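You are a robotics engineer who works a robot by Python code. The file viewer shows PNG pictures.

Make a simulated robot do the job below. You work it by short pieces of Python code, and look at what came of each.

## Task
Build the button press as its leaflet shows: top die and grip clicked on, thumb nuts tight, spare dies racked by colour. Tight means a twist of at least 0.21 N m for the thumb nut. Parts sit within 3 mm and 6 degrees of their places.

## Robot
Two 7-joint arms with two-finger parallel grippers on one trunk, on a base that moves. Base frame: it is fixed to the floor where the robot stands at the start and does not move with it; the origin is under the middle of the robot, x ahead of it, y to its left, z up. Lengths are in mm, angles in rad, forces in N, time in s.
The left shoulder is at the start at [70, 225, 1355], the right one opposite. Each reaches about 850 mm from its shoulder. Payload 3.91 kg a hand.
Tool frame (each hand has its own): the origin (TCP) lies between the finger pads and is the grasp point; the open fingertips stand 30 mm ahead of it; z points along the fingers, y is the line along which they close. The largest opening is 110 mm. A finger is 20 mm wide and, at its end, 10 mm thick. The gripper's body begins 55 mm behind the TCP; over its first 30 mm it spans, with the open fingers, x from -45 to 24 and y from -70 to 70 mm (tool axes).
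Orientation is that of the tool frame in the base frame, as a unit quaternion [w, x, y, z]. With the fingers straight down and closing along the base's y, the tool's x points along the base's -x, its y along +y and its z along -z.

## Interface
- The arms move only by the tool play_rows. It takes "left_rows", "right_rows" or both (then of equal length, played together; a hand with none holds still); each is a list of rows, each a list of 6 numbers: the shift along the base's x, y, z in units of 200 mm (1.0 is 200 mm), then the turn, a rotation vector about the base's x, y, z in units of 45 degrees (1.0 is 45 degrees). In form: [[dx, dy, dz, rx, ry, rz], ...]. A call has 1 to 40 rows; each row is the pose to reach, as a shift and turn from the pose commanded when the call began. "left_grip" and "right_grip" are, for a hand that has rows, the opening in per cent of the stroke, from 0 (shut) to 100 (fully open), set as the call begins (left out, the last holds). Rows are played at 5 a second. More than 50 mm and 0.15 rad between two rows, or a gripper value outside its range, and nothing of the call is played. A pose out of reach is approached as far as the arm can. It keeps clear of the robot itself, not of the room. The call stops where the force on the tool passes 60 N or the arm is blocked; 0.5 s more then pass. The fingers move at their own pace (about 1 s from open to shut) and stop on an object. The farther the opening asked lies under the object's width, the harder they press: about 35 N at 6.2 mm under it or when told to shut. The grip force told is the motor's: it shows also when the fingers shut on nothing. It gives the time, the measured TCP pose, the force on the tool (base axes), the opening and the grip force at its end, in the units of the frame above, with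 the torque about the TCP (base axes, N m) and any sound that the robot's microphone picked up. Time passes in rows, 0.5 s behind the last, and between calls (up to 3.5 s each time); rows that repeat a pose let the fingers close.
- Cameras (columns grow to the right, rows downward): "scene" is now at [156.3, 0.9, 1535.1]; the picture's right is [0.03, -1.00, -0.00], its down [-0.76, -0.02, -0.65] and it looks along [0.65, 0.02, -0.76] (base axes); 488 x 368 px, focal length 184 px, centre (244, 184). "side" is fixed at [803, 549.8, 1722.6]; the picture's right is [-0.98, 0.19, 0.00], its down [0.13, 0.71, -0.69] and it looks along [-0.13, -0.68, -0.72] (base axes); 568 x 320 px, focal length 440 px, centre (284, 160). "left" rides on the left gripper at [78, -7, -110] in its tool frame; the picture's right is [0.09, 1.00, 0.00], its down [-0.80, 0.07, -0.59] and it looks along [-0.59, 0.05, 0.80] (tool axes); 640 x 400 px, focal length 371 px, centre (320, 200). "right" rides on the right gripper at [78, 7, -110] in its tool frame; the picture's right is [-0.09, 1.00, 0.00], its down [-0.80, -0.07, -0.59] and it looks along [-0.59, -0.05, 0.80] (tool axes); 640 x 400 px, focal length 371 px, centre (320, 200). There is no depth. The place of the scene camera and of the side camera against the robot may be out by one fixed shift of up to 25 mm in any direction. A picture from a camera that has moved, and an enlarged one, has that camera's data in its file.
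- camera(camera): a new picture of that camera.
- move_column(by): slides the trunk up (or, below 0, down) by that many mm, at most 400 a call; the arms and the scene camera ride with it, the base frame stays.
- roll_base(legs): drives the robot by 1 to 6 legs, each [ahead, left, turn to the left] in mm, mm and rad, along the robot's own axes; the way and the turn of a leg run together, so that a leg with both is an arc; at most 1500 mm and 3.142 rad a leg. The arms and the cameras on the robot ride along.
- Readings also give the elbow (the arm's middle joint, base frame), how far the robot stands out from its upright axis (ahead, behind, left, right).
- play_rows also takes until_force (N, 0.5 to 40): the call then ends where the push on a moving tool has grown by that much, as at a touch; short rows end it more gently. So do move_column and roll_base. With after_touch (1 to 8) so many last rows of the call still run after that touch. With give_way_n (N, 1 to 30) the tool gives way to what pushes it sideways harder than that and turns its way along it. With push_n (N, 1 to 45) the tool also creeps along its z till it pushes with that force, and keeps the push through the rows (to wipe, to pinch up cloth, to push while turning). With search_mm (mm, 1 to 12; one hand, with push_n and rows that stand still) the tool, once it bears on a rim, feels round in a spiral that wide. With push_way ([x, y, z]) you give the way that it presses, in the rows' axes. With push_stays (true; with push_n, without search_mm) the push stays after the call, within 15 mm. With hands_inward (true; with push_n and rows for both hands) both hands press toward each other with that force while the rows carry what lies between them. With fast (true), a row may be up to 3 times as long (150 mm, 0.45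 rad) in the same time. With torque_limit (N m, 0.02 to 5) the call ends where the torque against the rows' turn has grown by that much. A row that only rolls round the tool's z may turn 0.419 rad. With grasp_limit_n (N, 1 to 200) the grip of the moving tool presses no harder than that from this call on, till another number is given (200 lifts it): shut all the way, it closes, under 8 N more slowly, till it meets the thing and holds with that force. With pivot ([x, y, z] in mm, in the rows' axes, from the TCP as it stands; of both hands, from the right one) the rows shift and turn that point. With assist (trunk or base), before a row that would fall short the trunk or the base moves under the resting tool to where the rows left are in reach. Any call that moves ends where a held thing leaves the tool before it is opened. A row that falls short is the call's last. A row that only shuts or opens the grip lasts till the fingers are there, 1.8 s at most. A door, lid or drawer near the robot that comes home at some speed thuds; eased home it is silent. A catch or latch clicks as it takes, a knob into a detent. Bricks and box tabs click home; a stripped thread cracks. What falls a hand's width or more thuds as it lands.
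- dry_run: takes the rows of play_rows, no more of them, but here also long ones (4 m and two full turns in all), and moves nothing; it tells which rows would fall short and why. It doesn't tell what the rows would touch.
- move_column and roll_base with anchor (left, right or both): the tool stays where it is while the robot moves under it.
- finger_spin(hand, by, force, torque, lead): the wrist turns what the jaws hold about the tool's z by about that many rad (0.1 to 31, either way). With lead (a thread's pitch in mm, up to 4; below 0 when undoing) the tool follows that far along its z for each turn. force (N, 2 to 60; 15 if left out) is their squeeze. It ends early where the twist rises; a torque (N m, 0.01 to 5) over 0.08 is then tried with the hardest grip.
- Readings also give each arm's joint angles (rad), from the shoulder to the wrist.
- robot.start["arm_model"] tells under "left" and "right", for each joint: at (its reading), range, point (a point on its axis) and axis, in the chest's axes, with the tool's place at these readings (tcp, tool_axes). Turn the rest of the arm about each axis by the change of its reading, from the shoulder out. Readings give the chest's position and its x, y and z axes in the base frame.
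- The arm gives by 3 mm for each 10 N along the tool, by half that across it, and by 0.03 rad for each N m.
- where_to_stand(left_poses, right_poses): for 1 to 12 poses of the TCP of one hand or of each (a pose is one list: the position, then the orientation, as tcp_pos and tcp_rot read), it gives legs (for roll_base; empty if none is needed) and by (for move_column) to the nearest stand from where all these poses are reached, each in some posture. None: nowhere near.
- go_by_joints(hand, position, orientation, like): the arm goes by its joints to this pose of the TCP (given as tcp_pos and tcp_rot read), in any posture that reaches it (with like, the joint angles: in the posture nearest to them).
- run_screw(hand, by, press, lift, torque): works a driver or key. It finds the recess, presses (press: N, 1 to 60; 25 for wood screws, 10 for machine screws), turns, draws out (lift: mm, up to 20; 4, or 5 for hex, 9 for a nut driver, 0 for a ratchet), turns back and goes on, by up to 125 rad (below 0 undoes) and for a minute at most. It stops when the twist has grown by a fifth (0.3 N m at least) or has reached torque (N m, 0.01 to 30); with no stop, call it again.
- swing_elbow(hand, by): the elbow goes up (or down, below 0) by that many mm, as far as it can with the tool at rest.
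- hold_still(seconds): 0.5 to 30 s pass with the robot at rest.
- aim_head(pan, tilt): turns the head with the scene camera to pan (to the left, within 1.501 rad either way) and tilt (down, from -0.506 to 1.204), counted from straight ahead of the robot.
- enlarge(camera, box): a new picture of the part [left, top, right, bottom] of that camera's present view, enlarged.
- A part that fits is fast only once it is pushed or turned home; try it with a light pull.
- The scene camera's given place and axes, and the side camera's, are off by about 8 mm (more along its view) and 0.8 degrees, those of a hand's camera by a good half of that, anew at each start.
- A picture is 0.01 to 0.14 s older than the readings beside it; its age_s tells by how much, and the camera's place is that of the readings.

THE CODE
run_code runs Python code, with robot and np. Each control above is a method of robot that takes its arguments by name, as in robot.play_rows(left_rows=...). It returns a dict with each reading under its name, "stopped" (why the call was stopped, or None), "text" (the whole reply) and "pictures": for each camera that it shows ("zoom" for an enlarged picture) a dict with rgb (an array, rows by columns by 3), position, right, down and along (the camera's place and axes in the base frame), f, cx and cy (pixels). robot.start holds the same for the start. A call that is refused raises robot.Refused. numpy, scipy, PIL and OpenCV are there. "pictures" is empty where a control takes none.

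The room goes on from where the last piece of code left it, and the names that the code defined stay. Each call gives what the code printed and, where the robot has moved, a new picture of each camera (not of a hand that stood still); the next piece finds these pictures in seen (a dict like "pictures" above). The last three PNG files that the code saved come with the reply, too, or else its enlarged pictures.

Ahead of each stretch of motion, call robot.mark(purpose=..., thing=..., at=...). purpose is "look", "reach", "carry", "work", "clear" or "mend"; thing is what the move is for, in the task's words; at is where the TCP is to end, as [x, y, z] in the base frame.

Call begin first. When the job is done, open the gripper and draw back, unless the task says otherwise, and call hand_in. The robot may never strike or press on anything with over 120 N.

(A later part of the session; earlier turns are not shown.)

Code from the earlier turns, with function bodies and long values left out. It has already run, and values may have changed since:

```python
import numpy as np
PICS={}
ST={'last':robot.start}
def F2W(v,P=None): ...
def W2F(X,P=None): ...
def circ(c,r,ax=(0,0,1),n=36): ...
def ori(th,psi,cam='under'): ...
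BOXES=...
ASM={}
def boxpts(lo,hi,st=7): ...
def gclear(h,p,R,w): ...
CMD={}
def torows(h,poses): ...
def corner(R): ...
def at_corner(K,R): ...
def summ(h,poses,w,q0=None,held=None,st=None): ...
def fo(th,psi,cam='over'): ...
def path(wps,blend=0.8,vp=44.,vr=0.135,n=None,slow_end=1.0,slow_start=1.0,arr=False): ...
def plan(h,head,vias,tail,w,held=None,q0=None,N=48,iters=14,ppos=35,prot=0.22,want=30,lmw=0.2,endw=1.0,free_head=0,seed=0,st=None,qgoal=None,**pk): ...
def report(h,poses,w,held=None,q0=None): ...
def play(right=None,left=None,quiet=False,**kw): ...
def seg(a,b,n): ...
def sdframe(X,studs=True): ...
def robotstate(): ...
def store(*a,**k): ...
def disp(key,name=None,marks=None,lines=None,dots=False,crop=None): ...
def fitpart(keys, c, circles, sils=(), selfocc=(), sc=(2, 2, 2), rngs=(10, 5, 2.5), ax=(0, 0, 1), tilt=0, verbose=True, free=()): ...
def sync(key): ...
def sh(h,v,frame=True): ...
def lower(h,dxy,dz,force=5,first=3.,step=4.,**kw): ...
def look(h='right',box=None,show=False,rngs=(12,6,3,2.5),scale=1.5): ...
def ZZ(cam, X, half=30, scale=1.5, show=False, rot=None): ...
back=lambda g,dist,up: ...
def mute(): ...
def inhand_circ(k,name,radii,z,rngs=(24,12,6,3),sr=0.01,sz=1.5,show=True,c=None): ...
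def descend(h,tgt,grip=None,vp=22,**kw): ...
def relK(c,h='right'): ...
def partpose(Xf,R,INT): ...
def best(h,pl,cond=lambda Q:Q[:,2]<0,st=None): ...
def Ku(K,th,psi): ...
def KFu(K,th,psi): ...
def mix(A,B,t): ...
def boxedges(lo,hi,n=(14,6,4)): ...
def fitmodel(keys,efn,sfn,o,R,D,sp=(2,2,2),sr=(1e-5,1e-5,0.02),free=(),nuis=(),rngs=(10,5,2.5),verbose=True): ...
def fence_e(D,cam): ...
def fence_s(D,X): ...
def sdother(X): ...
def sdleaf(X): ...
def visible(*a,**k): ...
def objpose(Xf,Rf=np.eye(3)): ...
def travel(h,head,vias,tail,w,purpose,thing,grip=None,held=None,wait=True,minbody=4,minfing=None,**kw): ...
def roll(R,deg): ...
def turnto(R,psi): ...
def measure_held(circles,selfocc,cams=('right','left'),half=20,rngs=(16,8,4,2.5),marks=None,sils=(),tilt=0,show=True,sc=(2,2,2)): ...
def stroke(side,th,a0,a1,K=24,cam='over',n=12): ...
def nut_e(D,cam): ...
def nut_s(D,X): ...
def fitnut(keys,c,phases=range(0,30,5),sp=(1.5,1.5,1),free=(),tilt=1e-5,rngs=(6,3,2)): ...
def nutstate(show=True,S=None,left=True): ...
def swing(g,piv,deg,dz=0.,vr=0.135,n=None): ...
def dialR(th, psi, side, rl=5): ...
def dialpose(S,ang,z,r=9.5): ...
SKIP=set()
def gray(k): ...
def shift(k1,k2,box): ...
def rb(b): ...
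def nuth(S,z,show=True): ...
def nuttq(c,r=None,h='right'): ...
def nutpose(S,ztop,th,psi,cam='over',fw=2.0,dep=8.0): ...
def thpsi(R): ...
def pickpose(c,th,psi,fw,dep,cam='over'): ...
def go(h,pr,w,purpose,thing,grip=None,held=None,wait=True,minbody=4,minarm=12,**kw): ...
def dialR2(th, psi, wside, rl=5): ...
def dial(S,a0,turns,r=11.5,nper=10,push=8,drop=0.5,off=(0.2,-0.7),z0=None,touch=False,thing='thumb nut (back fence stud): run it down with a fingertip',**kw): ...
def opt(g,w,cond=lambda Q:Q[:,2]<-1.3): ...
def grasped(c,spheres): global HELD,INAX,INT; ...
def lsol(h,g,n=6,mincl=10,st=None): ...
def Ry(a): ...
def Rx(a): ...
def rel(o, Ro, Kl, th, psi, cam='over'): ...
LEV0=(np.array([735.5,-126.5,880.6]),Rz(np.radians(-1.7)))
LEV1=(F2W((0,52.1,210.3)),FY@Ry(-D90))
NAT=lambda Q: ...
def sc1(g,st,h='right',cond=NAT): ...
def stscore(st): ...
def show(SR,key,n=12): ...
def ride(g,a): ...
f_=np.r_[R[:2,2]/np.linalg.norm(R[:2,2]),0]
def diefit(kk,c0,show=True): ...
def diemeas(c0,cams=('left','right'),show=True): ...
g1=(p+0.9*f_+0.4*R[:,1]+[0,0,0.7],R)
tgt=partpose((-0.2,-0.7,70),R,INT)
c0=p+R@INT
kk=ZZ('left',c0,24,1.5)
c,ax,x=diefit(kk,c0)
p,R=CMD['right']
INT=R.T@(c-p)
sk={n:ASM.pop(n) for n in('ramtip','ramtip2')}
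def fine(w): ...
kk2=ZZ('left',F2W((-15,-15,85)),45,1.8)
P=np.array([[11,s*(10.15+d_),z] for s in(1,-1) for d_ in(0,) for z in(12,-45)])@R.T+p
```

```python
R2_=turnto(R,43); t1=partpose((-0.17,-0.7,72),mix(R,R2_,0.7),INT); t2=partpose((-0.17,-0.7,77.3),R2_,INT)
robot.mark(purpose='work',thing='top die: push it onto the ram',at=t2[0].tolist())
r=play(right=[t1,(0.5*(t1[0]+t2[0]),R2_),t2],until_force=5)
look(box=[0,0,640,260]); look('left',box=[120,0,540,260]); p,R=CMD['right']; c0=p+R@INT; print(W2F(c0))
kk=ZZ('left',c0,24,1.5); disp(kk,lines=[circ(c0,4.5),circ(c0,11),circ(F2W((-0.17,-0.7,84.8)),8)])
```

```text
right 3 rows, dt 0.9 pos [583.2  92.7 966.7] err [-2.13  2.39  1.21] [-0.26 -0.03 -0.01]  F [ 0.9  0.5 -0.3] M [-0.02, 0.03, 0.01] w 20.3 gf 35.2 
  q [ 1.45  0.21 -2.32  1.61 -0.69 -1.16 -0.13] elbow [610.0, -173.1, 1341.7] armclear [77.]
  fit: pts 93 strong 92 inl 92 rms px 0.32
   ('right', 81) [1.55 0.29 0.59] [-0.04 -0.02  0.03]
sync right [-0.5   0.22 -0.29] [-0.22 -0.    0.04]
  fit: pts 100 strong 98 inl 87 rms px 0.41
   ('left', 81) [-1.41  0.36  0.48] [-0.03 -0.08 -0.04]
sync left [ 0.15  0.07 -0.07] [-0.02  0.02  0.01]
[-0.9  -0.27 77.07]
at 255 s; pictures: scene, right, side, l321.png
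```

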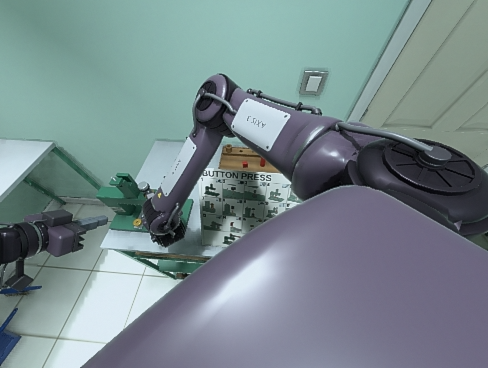

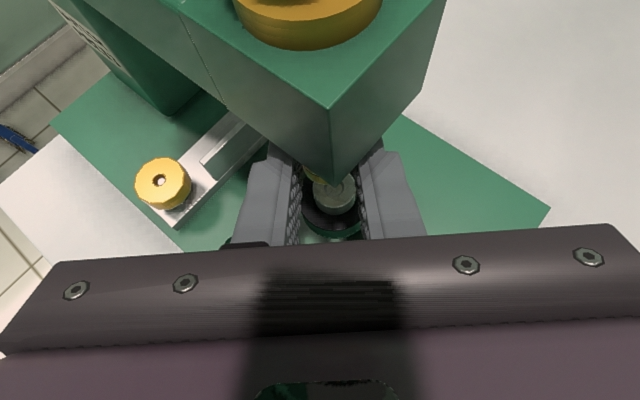

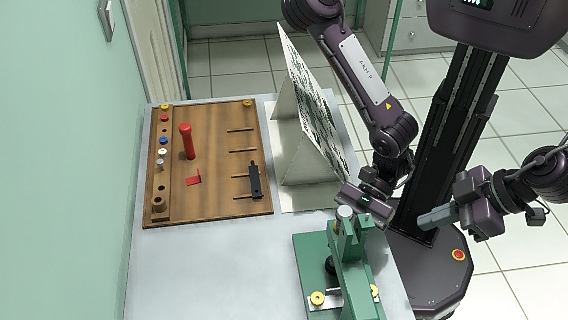

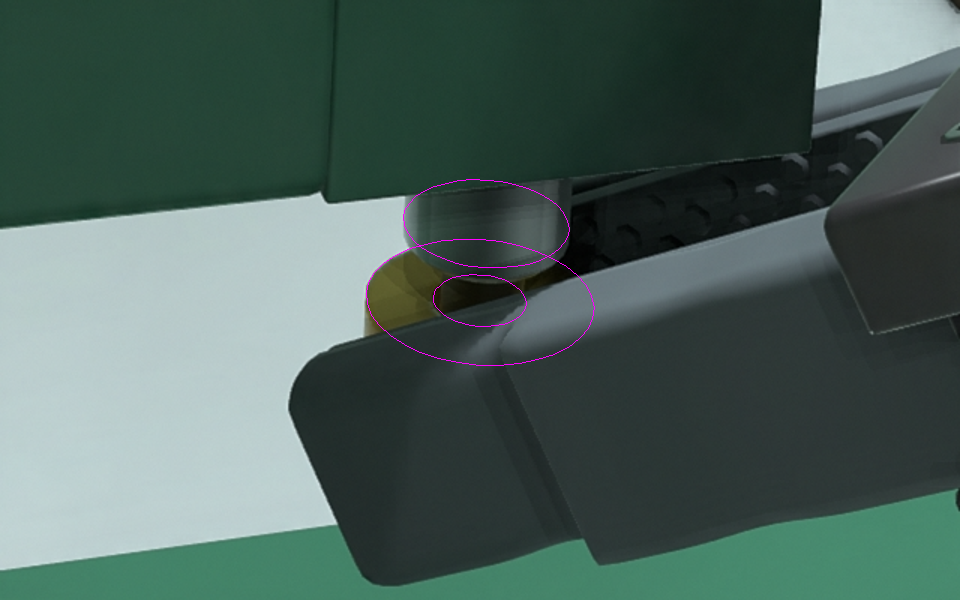

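```python
ST['other']='right'; gl0=CMD['left']; gl=at_corner(F2W((0,0,197+6)),fo(26,-15,'under'))
prl=path([gl0,(gl[0]+[-35,9,14],gl[1]),gl],slow_start=1.6,slow_end=1.8,vp=36); print(summ('left',prl,0)); report('left',prl,0)
t=robot.dry_run(left_rows=torows('left',prl))['text']; print(t[:200]); assert 'every row' in t
robot.mark(purpose='reach',thing='ram: hold its head down',at=gl[0].tolist())
r=play(left=prl); ST['other']='left'
k2=look('left',box=[120,0,540,260],rngs=(16,8,4,2.5)); p,R=CMD['left']; print(W2F(p+R@corner(R)))
kk=ZZ('left',F2W((0,0,197)),30,1,show=True); kd=ZZ('side',F2W((0,0,197)),40,1.5,show=True)
```

```text
{'n': 8, 'err': 0.0, 'arm': 118, 'at': 7, 'lm': 0.49, 'j': 3, 'lat': 0, 'dq': 0.14, 'qend': array([ 1.77,  0.16, -1.99,  1.37, -0.77,  0.21,  1.76]), 'el': array([ 212.,  178., 1439.])}
body[leaf,frame,parts,room] [ 30.  23. 354. 272.] fing [ 19.   6. 296. 217.]
every row is in reach
left 8 rows, dt 2.8 pos [ 596.5  107.4 1114.5] err [-0.38  1.66 -3.23] [-0.11 -0.03  0.12]  F [-0.9 -0.1 -0.4] M [0.05, 0.0, 0.0] w 0.0 gf 27.1 
  q [ 1.76  0.19 -1.98  1.41 -0.77  0.18  1.76] elbow [209.1, 183.1, 1440.5] armclear [118.]
  fit: pts 143 strong 139 inl 109 rms px 0.45
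   ('left', 82) [-1.37  0.73  0.38] [-0.01 -0.07 -0.03]
sync left [-0.43 -0.34 -1.52] [-0.15  0.    0.16]
[ -0.45  -0.27 201.16]
at 257 s; pictures: scene, left, side, l323.png, d324.png
```

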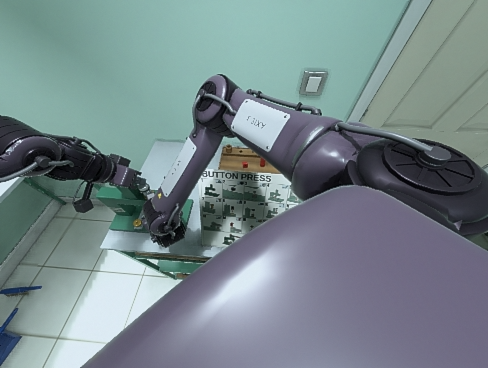

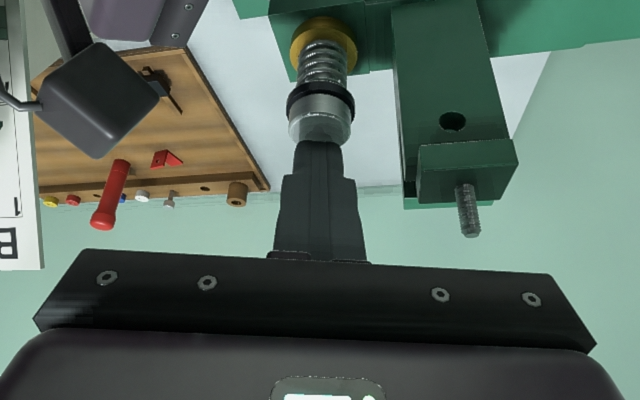

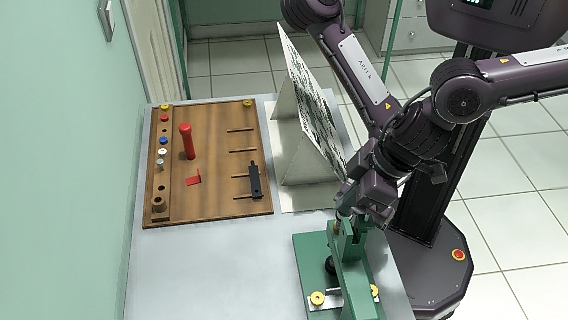

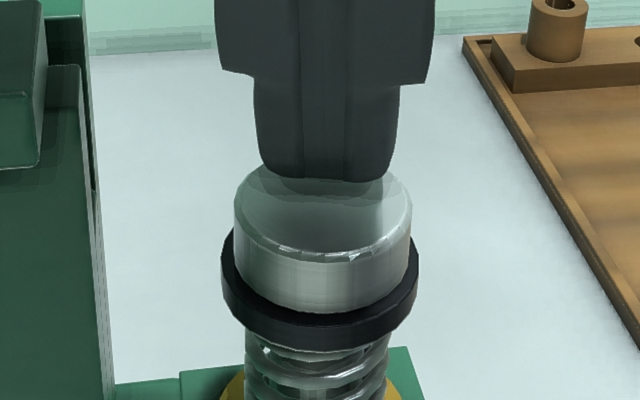

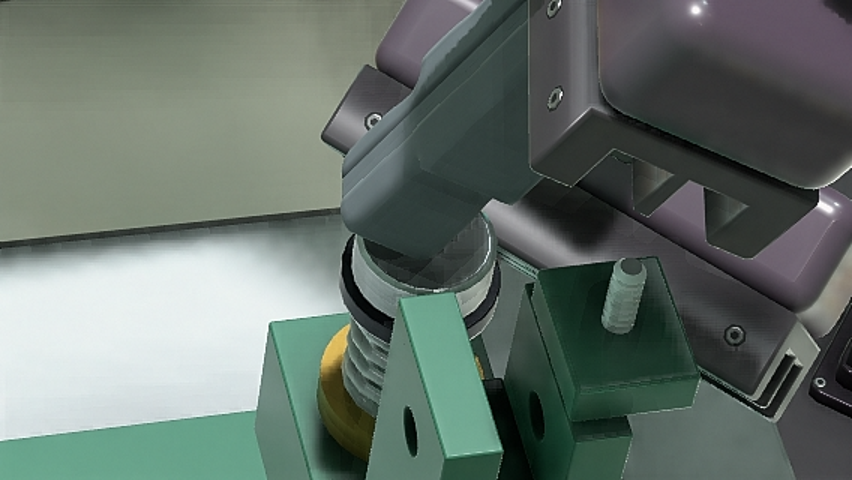

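```python
robot.mark(purpose='work',thing='ram: hold its head down',at=(CMD['left'][0]-[0,0,5]).tolist())
r=play(left=[sh('left',(0,0,-z)) for z in(3,5.5,7.5,8.5)]); print(r['right_ft_force'],r['right_moment'])
look(box=[0,0,640,260]); p,R=CMD['right']; print(W2F(p+R@INT))
```

```text
left 4 rows, dt 0.9 pos [ 598.5  108.  1113.5] err [2.09 2.43 6.12] [ 0.15 -0.02  0.1 ] loaded F [-2.   0.6  7.6] M [0.02, 0.02, -0.03] w 0.0 gf 27.2 
  q [ 1.75  0.18 -1.98  1.4  -0.77  0.17  1.75] elbow [207.8, 182.0, 1436.1] armclear [-90.]
[0.1, 0.8, -0.9] [-0.05, -0.01, -0.04]
  fit: pts 93 strong 88 inl 85 rms px 0.32
   ('right', 83) [0.83 0.27 0.07] [-0.06  0.01  0.04]
sync right [ 0.19 -0.76  0.58] [0.18 0.04 0.02]
[-0.7  -1.   77.68]
at 258 s; pictures: scene, side, 625_zoom.png
```

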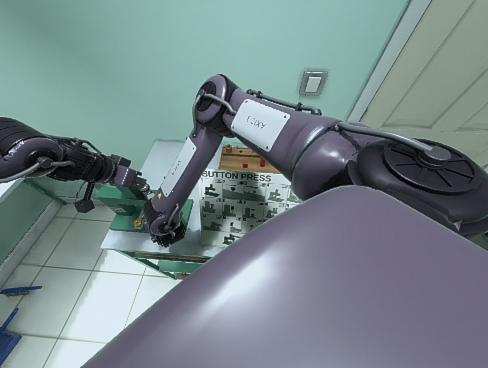

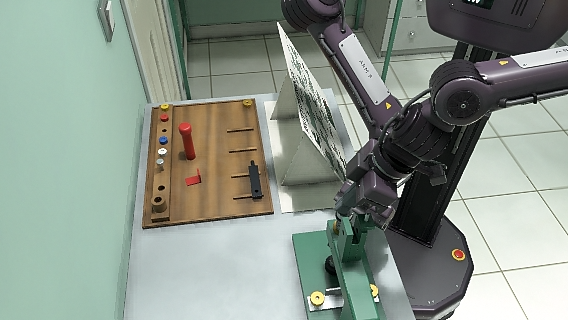

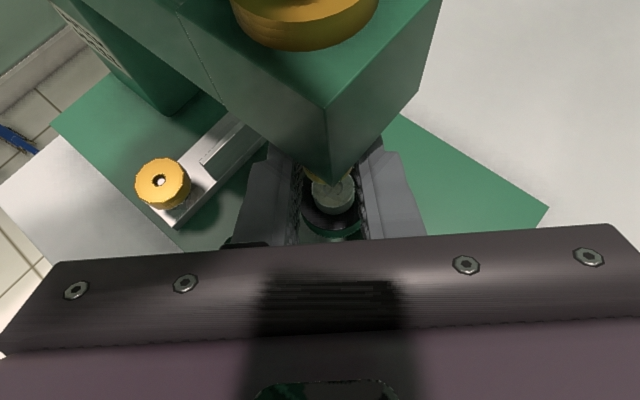

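```python
zr=(1.5,3.2,4.8,6.3,7.8); zl=(1.2,2.2,3.0,3.6,4.0)
robot.mark(purpose='work',thing='top die: push it onto the ram',at=(CMD['right'][0]+[0,0,5]).tolist())
r=play(right=[sh('right',(0.3,0.1,z)) for z in zr],left=[sh('left',(0,0,-z)) for z in zl]); print(r['text'][-400:])
CMr=CMD['right']; look(box=[0,0,640,260]); p,R=CMD['right']; print(W2F(p+R@INT))
kk=ZZ('left',F2W((0,0,190)),30,1,show=True)
```

```text
right 5 rows, dt 1.2 pos [585.3  91.5 971.3] err [ 0.19  1.4  -2.39] [-0.24  0.23  0.13] loaded F [-0.3  2.5 -6.5] M [-0.08, 0.1, 0.04] w 20.3 gf 35.3 
  q [ 1.46  0.21 -2.31  1.62 -0.7  -1.15 -0.13] elbow [610.0, -175.1, 1346.2] armclear [44.]
left 5 rows, dt 1.2 pos [ 598.4  108.3 1113.5] err [ 1.99  2.73 10.12] [ 0.08 -0.49  0.1 ] reset F [-1.  -1.2 15.2] M [-0.01, 0.01, 0.0] w 0.0 gf 27.5 
  q [ 1.75  0.19 -1.98  1.4  -0.76  0.17  1.75] elbow [211.4, 185.7, 1439.6] armclear [-87.]
  >> None ['heard: snap']
the tool's z of: [5.236, -1.92]
right joints allow a turn about the tool's z of: [6.283, -3.316]
trunk travel left (down, up): [-886.0, 54.0]
robot x, y, heading: [165.3, -263.8, 0.851]
stands out: [613.0, 265.0, 338.0, 347.0]
chest position: [168.7, -261.3, 1392.6]
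chest axes: [[0.6606, 0.7507, -0.0036], [-0.7507, 0.6606, -0.0004], [0.0021, 0.003, 1.0]]
head pan, tilt: [-0.798, 0.951]
heard: snap
  fit: pts 90 strong 86 inl 83 rms px 0.4
   ('right', 84) [0.46 0.9  0.77] [-0.04  0.03 -0.01]
sync right [ 0.06 -0.07 -2.91] [-0.29  0.23  0.08]
[-0.37 -0.97 82.44]
at 260 s; pictures: scene, right, side, l327.png
```

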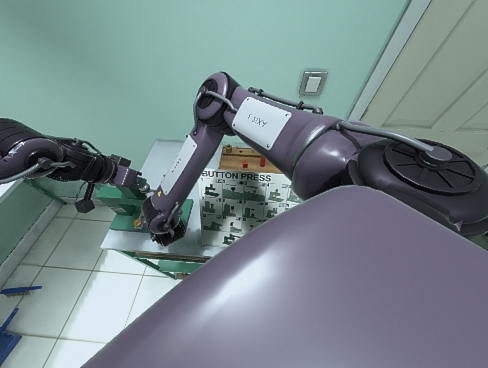

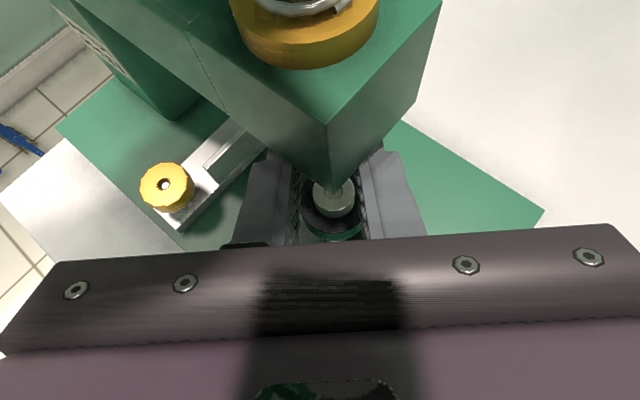

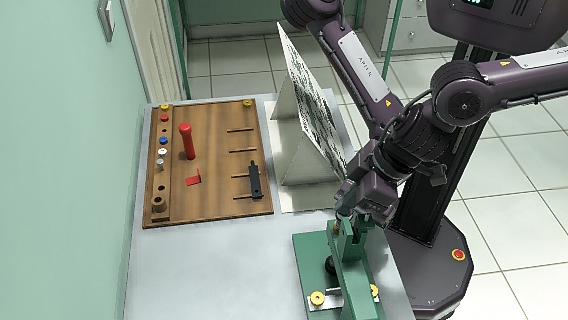

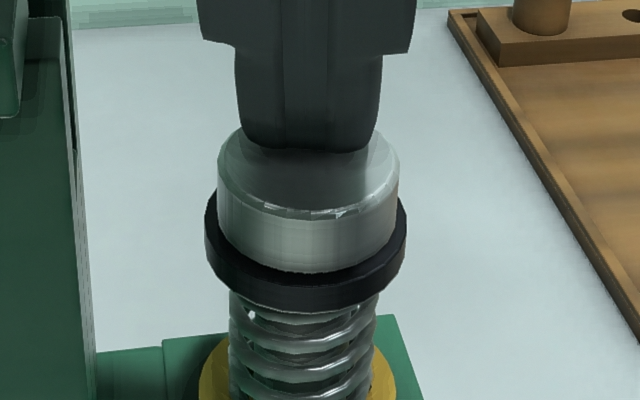

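```python
p,R=CMD['left']; Rl=PICS[k2]['robot'][0]['left'][1] if 'robot' in PICS[k2] else R
CMD['left']=at_corner(F2W((-0.45,-0.27,188.66)),Rl); gl0=CMD['left']
OBS=(F2W((-215,59,270)),fo(40,0,'under')); ST['other']='right'
prl=[(gl0[0]+[0,0,6],Rl),(gl0[0]+[0,0,15],Rl)]; prl+=path([prl[-1],(gl0[0]+[-30,6,36],Rl),(gl0[0]+[-110,30,50],mix(Rl,OBS[1],0.5)),OBS],slow_start=1.2,slow_end=1.6); print(summ('left',prl,0)); report('left',prl[2:],0); ST['other']='left'
CMD['right']=CMr; prr=[sh('right',(0,0,-z)) for z in(1.5,3,4.2)]; prr+=[prr[-1]]*(len(prl)-3)
t=robot.dry_run(left_rows=torows('left',prl),right_rows=torows('right',prr))['text']; print(t[:200]); assert 'every row' in t
robot.mark(purpose='work',thing='top die: light pull to test the click',at=prr[-1][0].tolist())
r=play(left=prl,right=prr); CMr=prr[-1]
look(box=[0,0,640,260]); p,R=CMD['right']; print(W2F(p+R@INT)); k2=look('left',box=[120,0,540,260],rngs=(16,8,4,2.5))
kk=ZZ('left',F2W((0,0,80)),24,1.5); disp(kk,lines=[circ(F2W((-0.17,-0.7,82.5)),11),circ(F2W((-0.17,-0.7,84.8)),8)])
```

```text
{'n': 10, 'err': 0.0, 'arm': 110, 'at': 0, 'lm': 0.33, 'j': 4, 'lat': 9, 'dq': 0.18, 'qend': array([ 1.87,  1.1 , -2.04,  2.19, -0.64, -0.11,  1.71]), 'el': array([ -57.,  219., 1423.])}
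body[leaf,frame,parts,room] [ 31.  36. 367. 301.] fing [ 19.  15. 307. 232.]
every row is in reach
right 10 rows, dt 3.0 pos [584.4  91.5 970.4] err [-0.71  1.4   0.91] [-0.03 -0.17 -0.01]  F [ 1.1  0.4 -0.4] M [0.03, 0.03, -0.04] w 20.3 gf 35.0 
  q [ 1.46  0.22 -2.31  1.63 -0.7  -1.16 -0.13] elbow [613.3, -173.7, 1342.9] armclear [44.]
left 10 rows, dt 3.0 pos [ 387.8  170.8 1155.6] err [0.25 1.43 2.22] [ 0.08  0.12 -0.  ]  F [0.5 0.8 0.5] M [-0.02, 0.01, 0.0] w 0.0 gf 27.2 
  q [ 1.91  1.11 -2.08  2.21 -0.63 -0.12  1.71] elbow [-59.0, 216.1, 1430.3] armclear [-91.]
  >> None ['heard: pop']
  fit: pts 95 strong 91 inl 87 rms px 0.38
   ('right', 85) [ 0.56 -0.28  0.35] [-0.07 -0.01  0.01]
sync right [ 0.31  0.67 -0.37] [-0.05 -0.06 -0.03]
[-0.17 -0.1  81.01]
  fit: pts 66 strong 64 inl 64 rms px 0.27
   ('left', 85) [-0.71  0.15 -0.43] [ 0.03 -0.06 -0.02]
sync left [-0.22  0.88  1.41] [ 0.03  0.05 -0.06]
at 263 s; pictures: scene, left, side, l330.png
```

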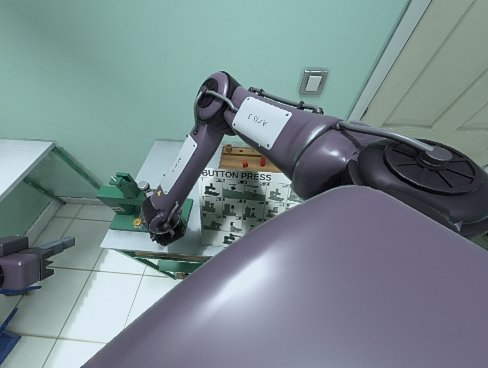

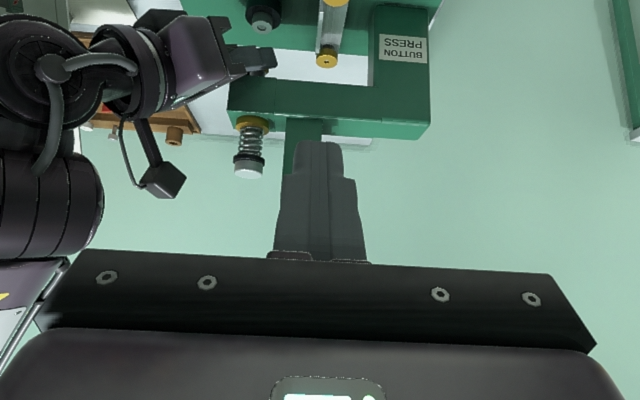

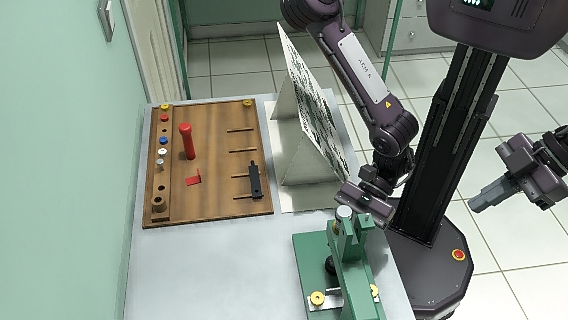

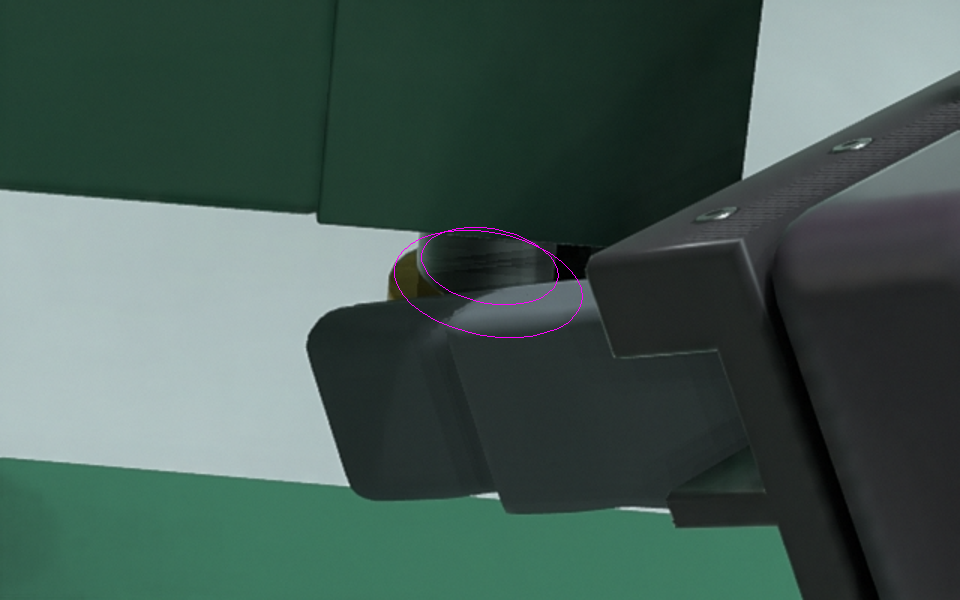

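```python
ST['other']='right'; gl0=CMD['left']; gl=at_corner(F2W((0,0,197+6)),fo(26,-15,'under'))
prl=path([gl0,(gl[0]+[-110,28,32],mix(gl0[1],gl[1],0.5)),(gl[0]+[-35,9,16],gl[1]),gl],slow_start=1.6,slow_end=1.8,vp=40); print(summ('left',prl,0)); report('left',prl,0); ST['other']='left'
p,R=CMD['right']; t0_=partpose((-0.4,-0.5,70.5),R,INT); prr=path([CMD['right'],(p-[0,0,7],R),t0_],n=5); prr+=[prr[-1]]*(len(prl)-len(prr))
t=robot.dry_run(left_rows=torows('left',prl),right_rows=torows('right',prr))['text']; print(t[:200]); assert 'every row' in t
robot.mark(purpose='mend',thing='top die: draw it clear, hold the ram again',at=t0_[0].tolist())
r=play(left=prl,right=prr)
look(box=[0,0,640,260]); p,R=CMD['right']; print('die',W2F(p+R@INT)); k2=look('left',box=[120,0,540,260],rngs=(16,8,4,2.5)); p,R=CMD['left']; print('leftK',W2F(p+R@corner(R)))
kr=ZZ('right',CMD['right'][0]+CMD['right'][1]@INT-[0,0,12],26,1); c0=CMD['right'][0]+CMD['right'][1]@INT; disp(kr,lines=[circ(c0-[0,0,20],11),circ(c0-[0,0,13],11)])
```

```text
{'n': 9, 'err': 0.0, 'arm': 118, 'at': 8, 'lm': 0.35, 'j': 4, 'lat': 0, 'dq': 0.17, 'qend': array([ 1.78,  0.16, -2.  ,  1.37, -0.76,  0.22,  1.76]), 'el': array([ 213.,  178., 1441.])}
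body[leaf,frame,parts,room] [ 27.  23. 354. 292.] fing [ 19.   6. 296. 223.]
every row is in reach
right 9 rows, dt 3.0 pos [585.1  92.3 958.2] err [-0.    1.78 -0.5 ] [ 0.12 -0.05  0.07]  F [ 0.3  0.4 -0.8] M [0.02, 0.01, 0.04] w 20.3 gf 35.2 
  q [ 1.44  0.2  -2.32  1.6  -0.68 -1.16 -0.13] elbow [607.0, -172.8, 1333.0] armclear [77.]
left 9 rows, dt 3.0 pos [ 596.2  106.6 1117. ] err [-0.68  0.86 -0.73] [0.04 0.06 0.04]  F [-0.1  0.   0.2] M [0.02, -0.06, 0.02] w 0.0 gf 27.6 
  q [ 1.79  0.18 -2.    1.42 -0.76  0.2   1.77] elbow [208.6, 181.2, 1443.4] armclear [-89.]
  fit: pts 86 strong 83 inl 79 rms px 0.4
   ('right', 86) [0.84 0.41 0.12] [-0.09  0.    0.04]
sync right [-0.32 -0.24 -0.13] [0.02 0.11 0.01]
die [-0.73 -0.56 70.3 ]
  fit: pts 138 strong 135 inl 110 rms px 0.49
   ('left', 86) [-1.56  0.07  0.57] [ 0.   -0.08 -0.03]
sync left [-0.08 -0.88  0.12] [-0.06  0.04 -0.06]
leftK [ -0.15  -0.84 203.04]
at 266 s; pictures: scene, right, left, side, r333.png
```

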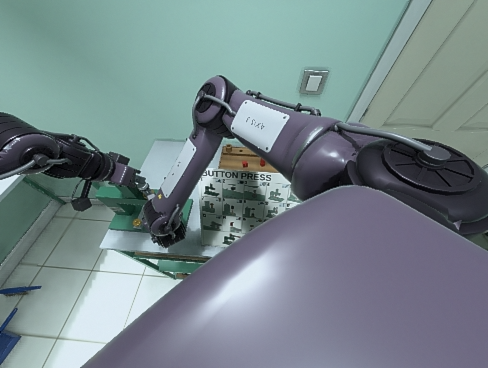

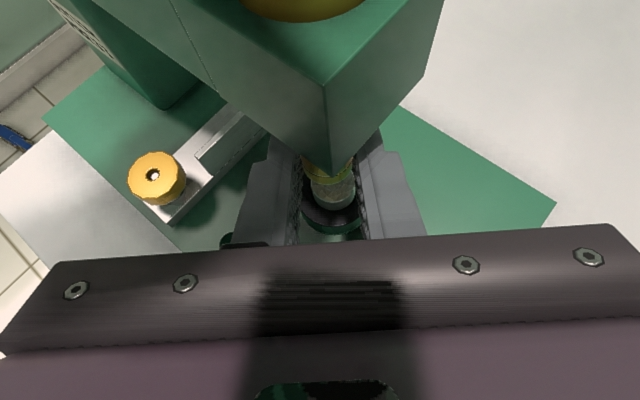

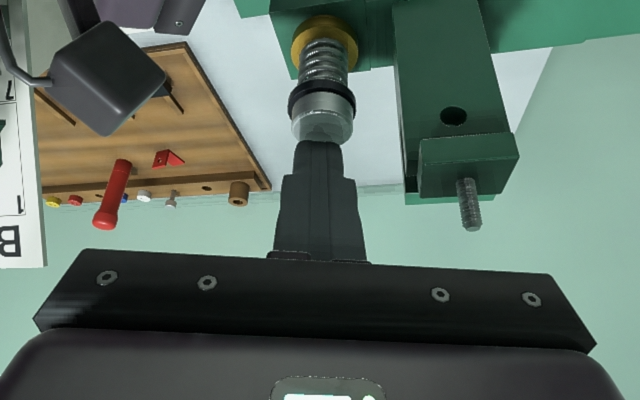

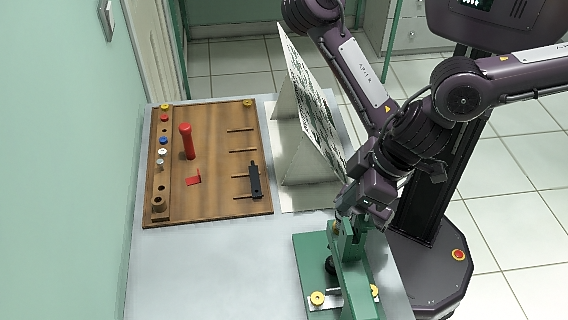

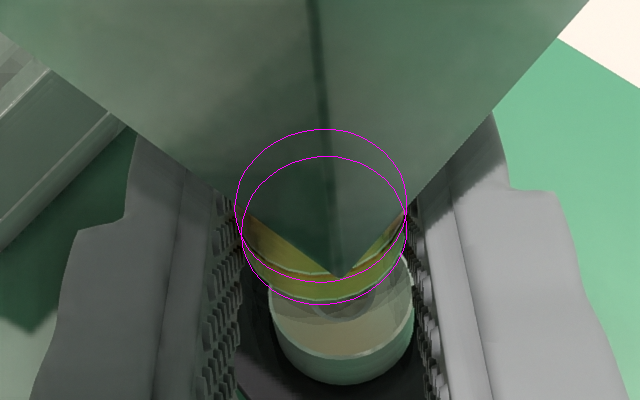

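```python
zr=(1.5,4,7,9.5,11.5,13.5,15.5,17.3,18.2); zl=(3.5,7,9.5,11.2,12.6,14,15.2,16.2,16.6)
prr=[sh('right',(0.35,0.25,z)) for z in zr]; prl=[sh('left',(0,0.3,-z)) for z in zl]
robot.mark(purpose='work',thing='top die: push it onto the ram',at=(CMD['right'][0]+[0,0,12]).tolist())
r=play(right=prr,left=prl); CMr,CMl=prr[-1],prl[-1]
look(box=[0,0,640,260]); p,R=CMD['right']; print('die',W2F(p+R@INT)); c0=p+R@INT
kk=ZZ('left',F2W((0,0,190)),30,1,show=True); ks=ZZ('scene',F2W((-15,-15,90)),40,1.5,show=True)
```

```text
right 9 rows, dt 1.9 pos [584.2  90.3 971.1] err [-0.94 -0.4  -5.62] [-0.49  0.62  0.04] loaded F [  2.3  -1.3 -15.8] M [-0.02, 0.28, -0.03] w 20.3 gf 35.3 
  q [ 1.46  0.23 -2.29  1.64 -0.71 -1.15 -0.14] elbow [615.3, -173.9, 1343.3] armclear [43.]
left 9 rows, dt 1.9 pos [ 598.5  106.3 1112.9] err [ 1.76  1.05 11.73] [ 0.02 -0.69 -0.01] reset F [-4.3  0.9 22.9] M [-0.05, 0.07, -0.01] w 0.0 gf 27.1 
  q [ 1.77  0.18 -2.    1.4  -0.75  0.19  1.76] elbow [213.0, 180.4, 1441.7] armclear [-89.]
  >> None ['heard: snap']
  fit: pts 85 strong 83 inl 82 rms px 0.33
   ('right', 87) [ 0.42 -0.55 -0.1 ] [ 0.02 -0.01  0.04]
sync right [-0.51 -0.75 -5.35] [-0.42  0.62  0.02]
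die [-0.93 -1.11 82.89]
at 267 s; pictures: scene, right, left, side, l335.png, s336.png
```

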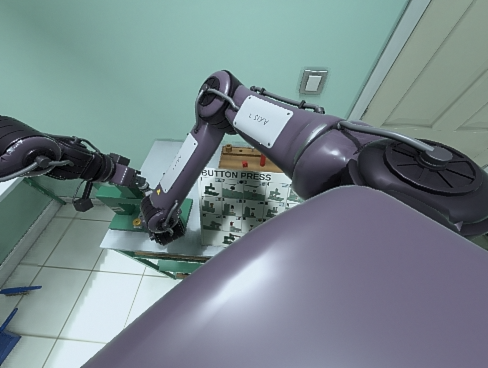

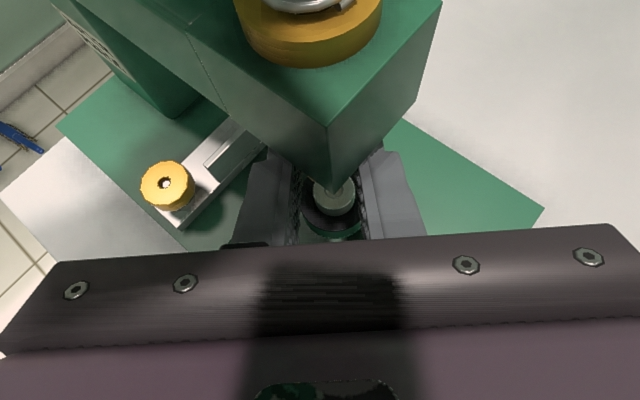

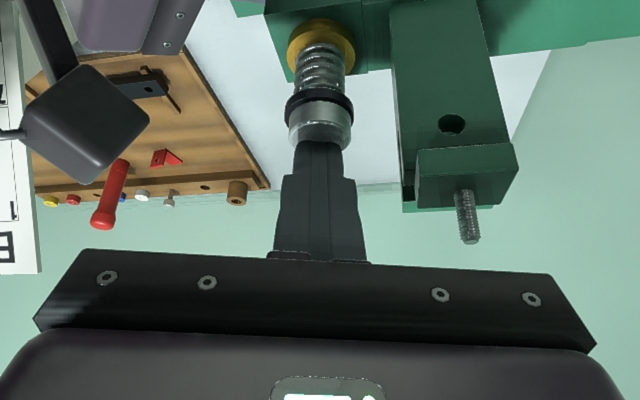

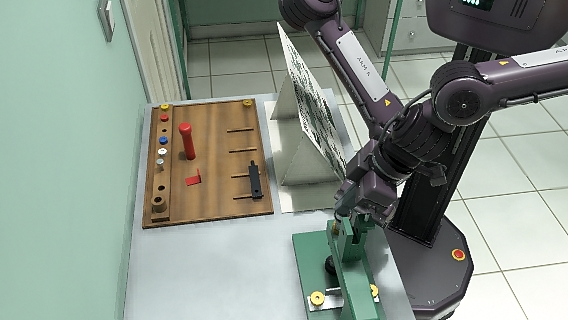

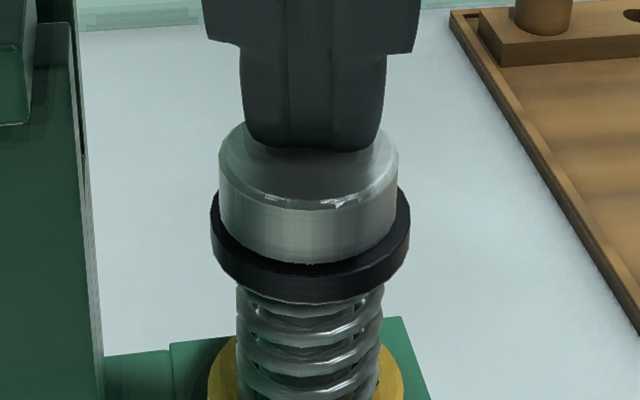

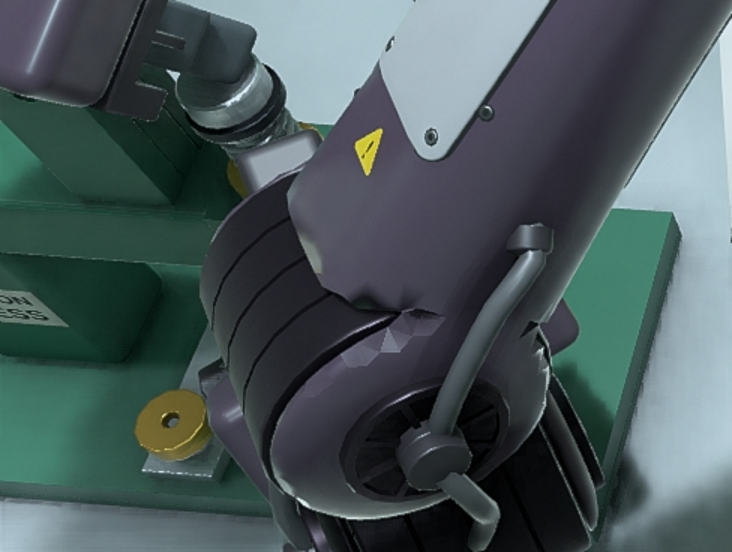

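```python
CMD['right'],CMD['left']=CMr,CMl
prr=[sh('right',(-0.1,-0.2,-z)) for z in(1.7,3.6,5.2)]; prl=[sh('left',(0,0,z)) for z in(2.6,5.8,8.6)]
robot.mark(purpose='work',thing='top die: light pull to test the click',at=prr[-1][0].tolist())
r=play(right=prr,left=prl); CMD['right'],CMD['left']=prr[-1],prl[-1]; CMl=prl[-1]
F=np.array(r['right_ft_force'])[2]
dz=max(0.4,(1.8-F)/3.2); prr=[sh('right',(0,0,-dz))]*3; print('pull by',dz)
r=play(right=prr); CMr=prr[-1]
look(box=[0,0,640,260]); p,R=CMD['right']; print('die',W2F(p+R@INT)); mute()
```

```text
right 3 rows, dt 0.8 pos [584.7  90.5 970.9] err [-0.33 -0.   -0.62] [-0.11  0.05  0.01] loaded F [-0.2 -3.4 -8.6] M [-0.02, 0.2, -0.01] w 20.3 gf 34.8 
  q [ 1.46  0.23 -2.29  1.64 -0.71 -1.16 -0.14] elbow [615.4, -176.3, 1341.2] armclear [44.]
left 3 rows, dt 0.8 pos [ 598.3  106.1 1113. ] err [1.56 0.85 3.23] [ 0.01 -0.21 -0.15] loaded F [-1.2 -0.1  6.3] M [0.02, 0.01, 0.01] w 0.0 gf 27.2 
  q [ 1.77  0.18 -1.99  1.4  -0.76  0.19  1.76] elbow [213.0, 180.4, 1441.7] armclear [-90.]
pull by 3.25
right 3 rows, dt 0.7 pos [585.   90.9 971.1] err [-0.03  0.4   2.83] [ 0.45 -0.39 -0.2 ]  F [ 0.6 -2.   1.3] M [0.11, -0.05, -0.01] w 20.3 gf 35.1 
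  q [ 1.45  0.22 -2.3   1.63 -0.7  -1.17 -0.14] elbow [615.4, -175.2, 1340.7] armclear [44.]
  >> None ['left_mean force: [-1.41, 0.19, 5.74]', 'right_mean force: [0.12, -2.84, 0.39]']
  fit: pts 96 strong 95 inl 84 rms px 0.36
   ('right', 89) [ 0.4  -0.26  0.26] [-0.08 -0.04  0.02]
sync right [0.44 0.31 2.35] [ 0.38 -0.18 -0.1 ]
die [-0.01 -0.14 82.85]
at 269 s; pictures: scene, side, m.png
```

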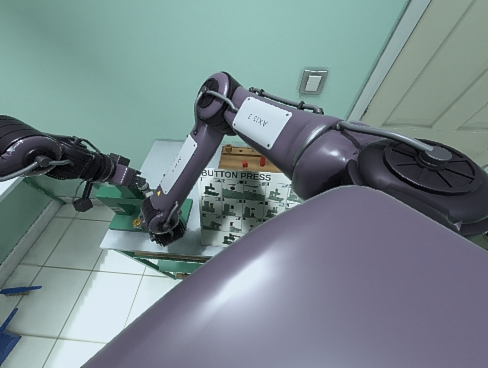

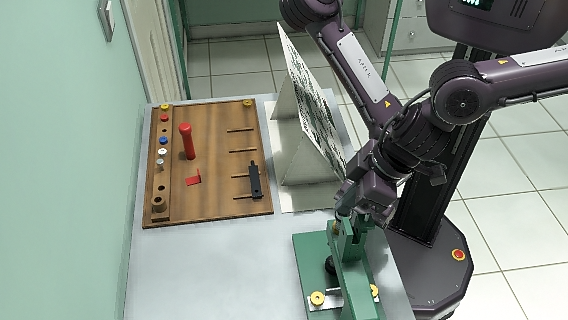

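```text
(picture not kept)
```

```python
CMD['right']=CMr; prr=[sh('right',(0,-0.3,-1.1))]*3
r=play(right=prr); CMr=prr[-1]
look(box=[0,0,640,260]); p,R=CMD['right']; print('die',W2F(p+R@INT)); mute()
```

```text
right 3 rows, dt 0.7 pos [584.9  92.9 966.5] err [-0.13  2.7  -0.67] [-0.05 -0.09  0.02]  F [ 0.4 -0.3  0.3] M [0.01, -0.02, -0.01] w 20.3 gf 34.7 
  q [ 1.45  0.21 -2.31  1.62 -0.7  -1.16 -0.14] elbow [611.3, -173.3, 1337.9] armclear [44.]
  >> None ['left_mean force: [-2.18, -0.85, 6.88]', 'right_mean force: [-0.03, -0.16, -0.21]', 'heard: pop']
  fit: pts 94 strong 91 inl 87 rms px 0.38
   ('right', 90) [ 0.68 -0.01 -0.4 ] [-0.05 -0.01  0.01]
sync right [ 0.36  0.64 -0.11] [-0.01 -0.02  0.03]
die [-0.17  0.11 78.77]
at 270 s; pictures: scene, right, side, m.png
```

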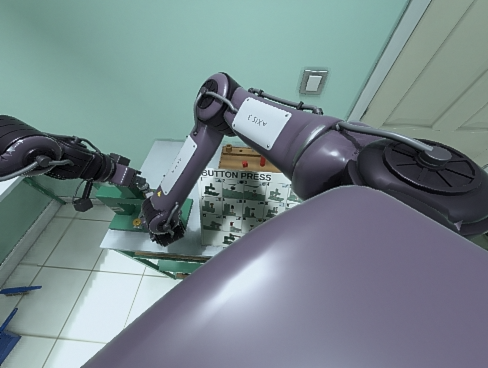

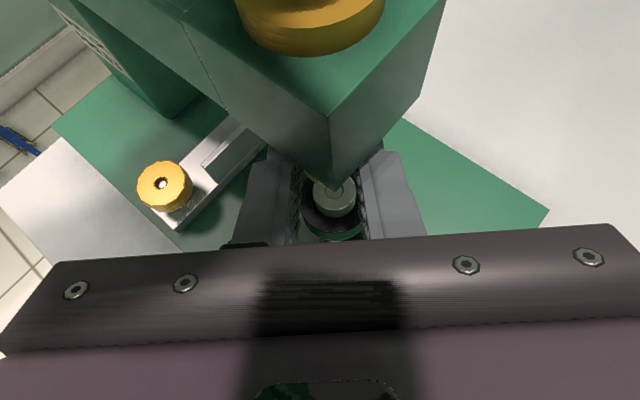

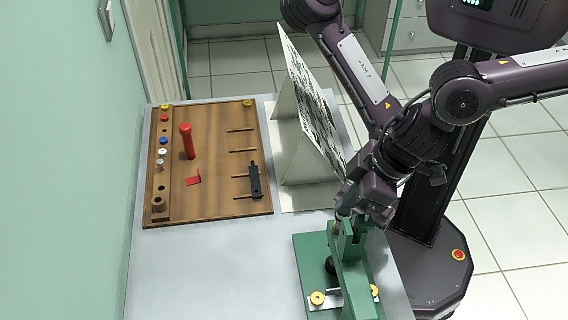

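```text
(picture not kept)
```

```python
CMD['left']=CMl
zr=(-3.5,-8,-8.5,-4.5,-0.5,2.5,5,6.8,7.8); zl=(0,0,0,0,0.5,1.5,2.5,3,3)
prr=[sh('right',(-0.15,-0.5,z)) for z in zr]; prl=[sh('left',(0,0,-z)) for z in zl]
robot.mark(purpose='mend',thing='top die: draw it clear and push it onto the ram again',at=(CMD['right'][0]+[0,0,4]).tolist())
r=play(right=prr,left=prl); CMr,CMl=prr[-1],prl[-1]
look(box=[0,0,640,260]); p,R=CMD['right']; print('die',W2F(p+R@INT)); mute()
```

```text
right 9 rows, dt 2.0 pos [585.1  91.4 972.4] err [-0.11  0.79 -2.39] [-0.41  0.51  0.03] loaded F [  1.9   0.3 -11.5] M [-0.09, 0.28, -0.01] w 20.3 gf 34.9 
  q [ 1.46  0.22 -2.3   1.63 -0.71 -1.15 -0.13] elbow [614.3, -175.0, 1345.7] armclear [44.]
left 9 rows, dt 2.0 pos [ 598.   107.3 1112. ] err [1.26 2.05 5.23] [-0.03 -0.45 -0.16] loaded F [-2.   0.  13.9] M [0.01, -0.01, -0.03] w 0.0 gf 26.9 
  q [ 1.76  0.18 -2.    1.41 -0.75  0.18  1.76] elbow [213.5, 180.7, 1441.7] armclear [-90.]
  >> None ['heard: snap']
  fit: pts 88 strong 86 inl 81 rms px 0.35
   ('right', 91) [0.8  0.7  0.21] [0.   0.04 0.  ]
sync right [ 0.06 -0.96 -3.59] [-0.37  0.53 -0.01]
die [-0.28 -1.38 82.76]
at 272 s; pictures: scene, right, side, m.png
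```

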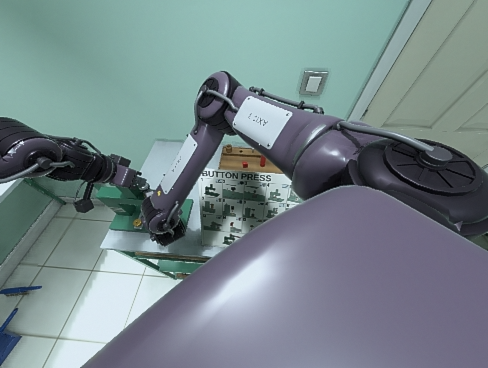

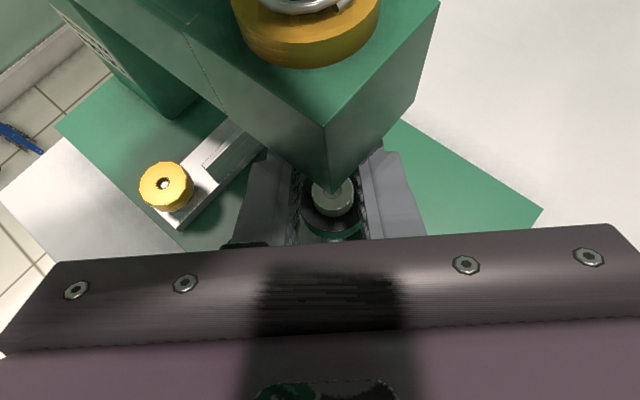

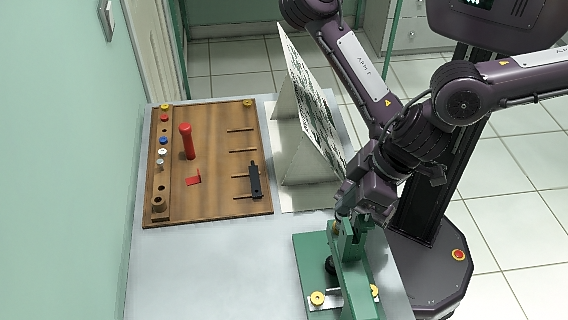

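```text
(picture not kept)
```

```python
CMD['right'],CMD['left']=CMr,CMl
prr=[sh('right',(0,0.2,-z)) for z in(2,4.2,5.8,5.8,5.8)]; prl=[sh('left',(0,0,z)) for z in(1.2,2.6,3.8,3.8,3.8)]
robot.mark(purpose='work',thing='top die: light pull to test the click',at=prr[-1][0].tolist())
r=play(right=prr,left=prl); CMr,CMl=prr[-1],prl[-1]
look(box=[0,0,640,260]); p,R=CMD['right']; print('die',W2F(p+R@INT)); mute()
```

```text
right 5 rows, dt 1.1 pos [585.4  92.4 971.2] err [0.19 1.59 2.21] [ 0.24 -0.17 -0.18]  F [1.9 0.3 2.9] M [-0.01, 0.07, -0.03] w 20.3 gf 35.2 
  q [ 1.45  0.21 -2.31  1.62 -0.7  -1.17 -0.13] elbow [611.1, -171.1, 1343.0] armclear [45.]
left 5 rows, dt 1.1 pos [ 597.6  106.8 1111.9] err [0.86 1.55 1.33] [ 0.11 -0.11 -0.02]  F [-0.5  0.8  3.5] M [0.0, 0.0, 0.0] w 0.0 gf 26.7 
  q [ 1.77  0.18 -1.99  1.41 -0.76  0.18  1.76] elbow [211.9, 180.2, 1441.9] armclear [-88.]
  >> None ['left_mean force: [-0.38, 0.75, 3.04]', 'right_mean force: [0.8, 0.06, 0.56]']
  fit: pts 95 strong 94 inl 90 rms px 0.46
   ('right', 92) [0.86 0.45 0.74] [-0.08 -0.02  0.01]
sync right [ 0.48 -0.73  1.76] [ 0.15 -0.06 -0.09]
die [ 0.24 -0.76 82.83]
at 273 s; pictures: scene, side, m.png
```

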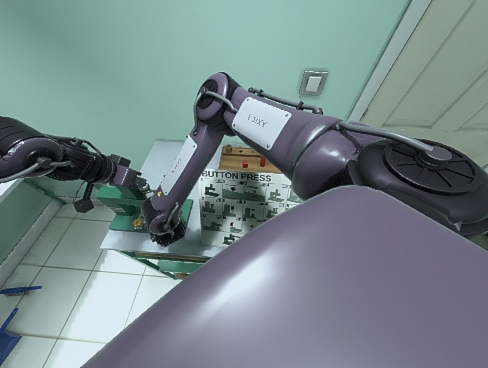

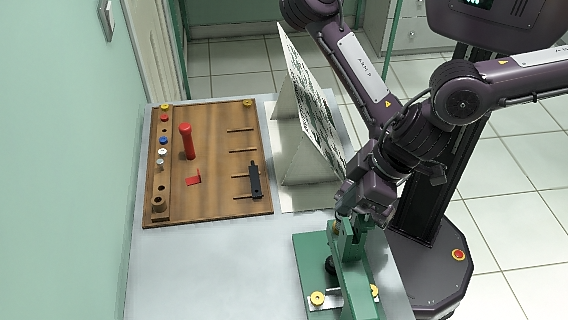

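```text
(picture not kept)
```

```python
ASM['tdie']=(-0.2,-0.7,11,62.5,82.8); ASM.pop('ramtip2')
KL=(0,-84.2,-11.2); THL=42
gp=rel(*LEV0,KL,THL,90); hov=(gp[0]+[0,0,32],gp[1]); gR=CMr
CM=dict(CMD); CMD['left']=OBS; w0=ST['last']['left_gripper_width']; ST['last']['left_gripper_width']=80
head=[gR,back(gR,38,-1)]; tail=[(hov[0]+[4,4,35],hov[1]),hov]
vi=[(np.array([525,31,1023.]),fo(31,43)),(np.array([605,16,1139.]),fo(25,77)),(np.array([720,-30,1140.]),fo(30,100)),(np.array([765,-130,1060.]),fo(38,100))]
pr1=plan('right',head,vi,tail,33,iters=26,prot=0.22,ppos=30,lmw=0.15,slow_end=1.5,slow_start=1.8); V1=ST['vias']; report('right',pr1,33)
s=summ('right',pr1+path([hov,gp],vp=20),33); print(s); q1=s['qend']; print(gclear('right',*gp,33))
def levheld(Kl,th):
    Rl=ori(th,90,'over'); pl=np.array(Kl,float)-Rl@corner(Rl)
    return [(*(Rl.T@(np.array([x_,y_,0])-pl)),7) for y_ in np.arange(10,-81,-15) for x_ in(-6,6)]+[(*(Rl.T@(np.array([0,-99,0])-pl)),5)]
HL=levheld(KL,THL); bl=BOXES.pop('lever')
gb=rel(LEV1[0]+[0,0,36],LEV1[1],KL,THL,90); ge=rel(*LEV1,KL,THL,90); print(best('right',ge,NAT),best('right',gb,NAT),gclear('right',*ge,24),gclear('right',*ge,30))
BOXES['lever']=bl; CMD.update(CM); ST['last']['left_gripper_width']=w0
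```

```text
cost 21.2 {'n': 18, 'err': 0.0, 'arm': 30, 'at': 17, 'lm': 0.16, 'j': 5, 'lat': 4, 'dq': 0.27, 'qend': array([ 1.12,  1.5 , -2.08,  1.68,  0.  ,  0.27, -2.08]), 'el': array([ 623., -534., 1363.])}
body[leaf,frame,parts,room] [32. 32. 69. 75.] fing [29.  5. 13. 33.]
{'n': 21, 'err': 0.0, 'arm': 25, 'at': 20, 'lm': 0.16, 'j': 5, 'lat': 4, 'dq': 0.27, 'qend': array([ 1.06,  1.4 , -2.11,  1.58,  0.11,  0.28, -2.05]), 'el': array([ 635., -513., 1347.])}
(array([ 53.49, 257.59,  37.07,  42.78]), array([ 29.54, 205.44,   0.  ,   0.8 ]))
(array([ 0.2 ,  0.39, -1.16,  1.77,  1.27, -0.3 ,  1.74]), 42, np.float64(0.2)) (array([ 1.62,  0.35, -2.34,  1.97, -0.49, -1.81, -1.91]), 76, np.float64(0.19)) (array([ 56.42,  66.38, 235.33, 174.28]), array([ 92.39,   2.45, 261.93, 203.28])) (array([ 56.42,  66.38, 235.33, 174.28]), array([ 91.38,   1.42, 259.73, 200.28]))
at 273 s; pictures: none, as the robot has not moved
```

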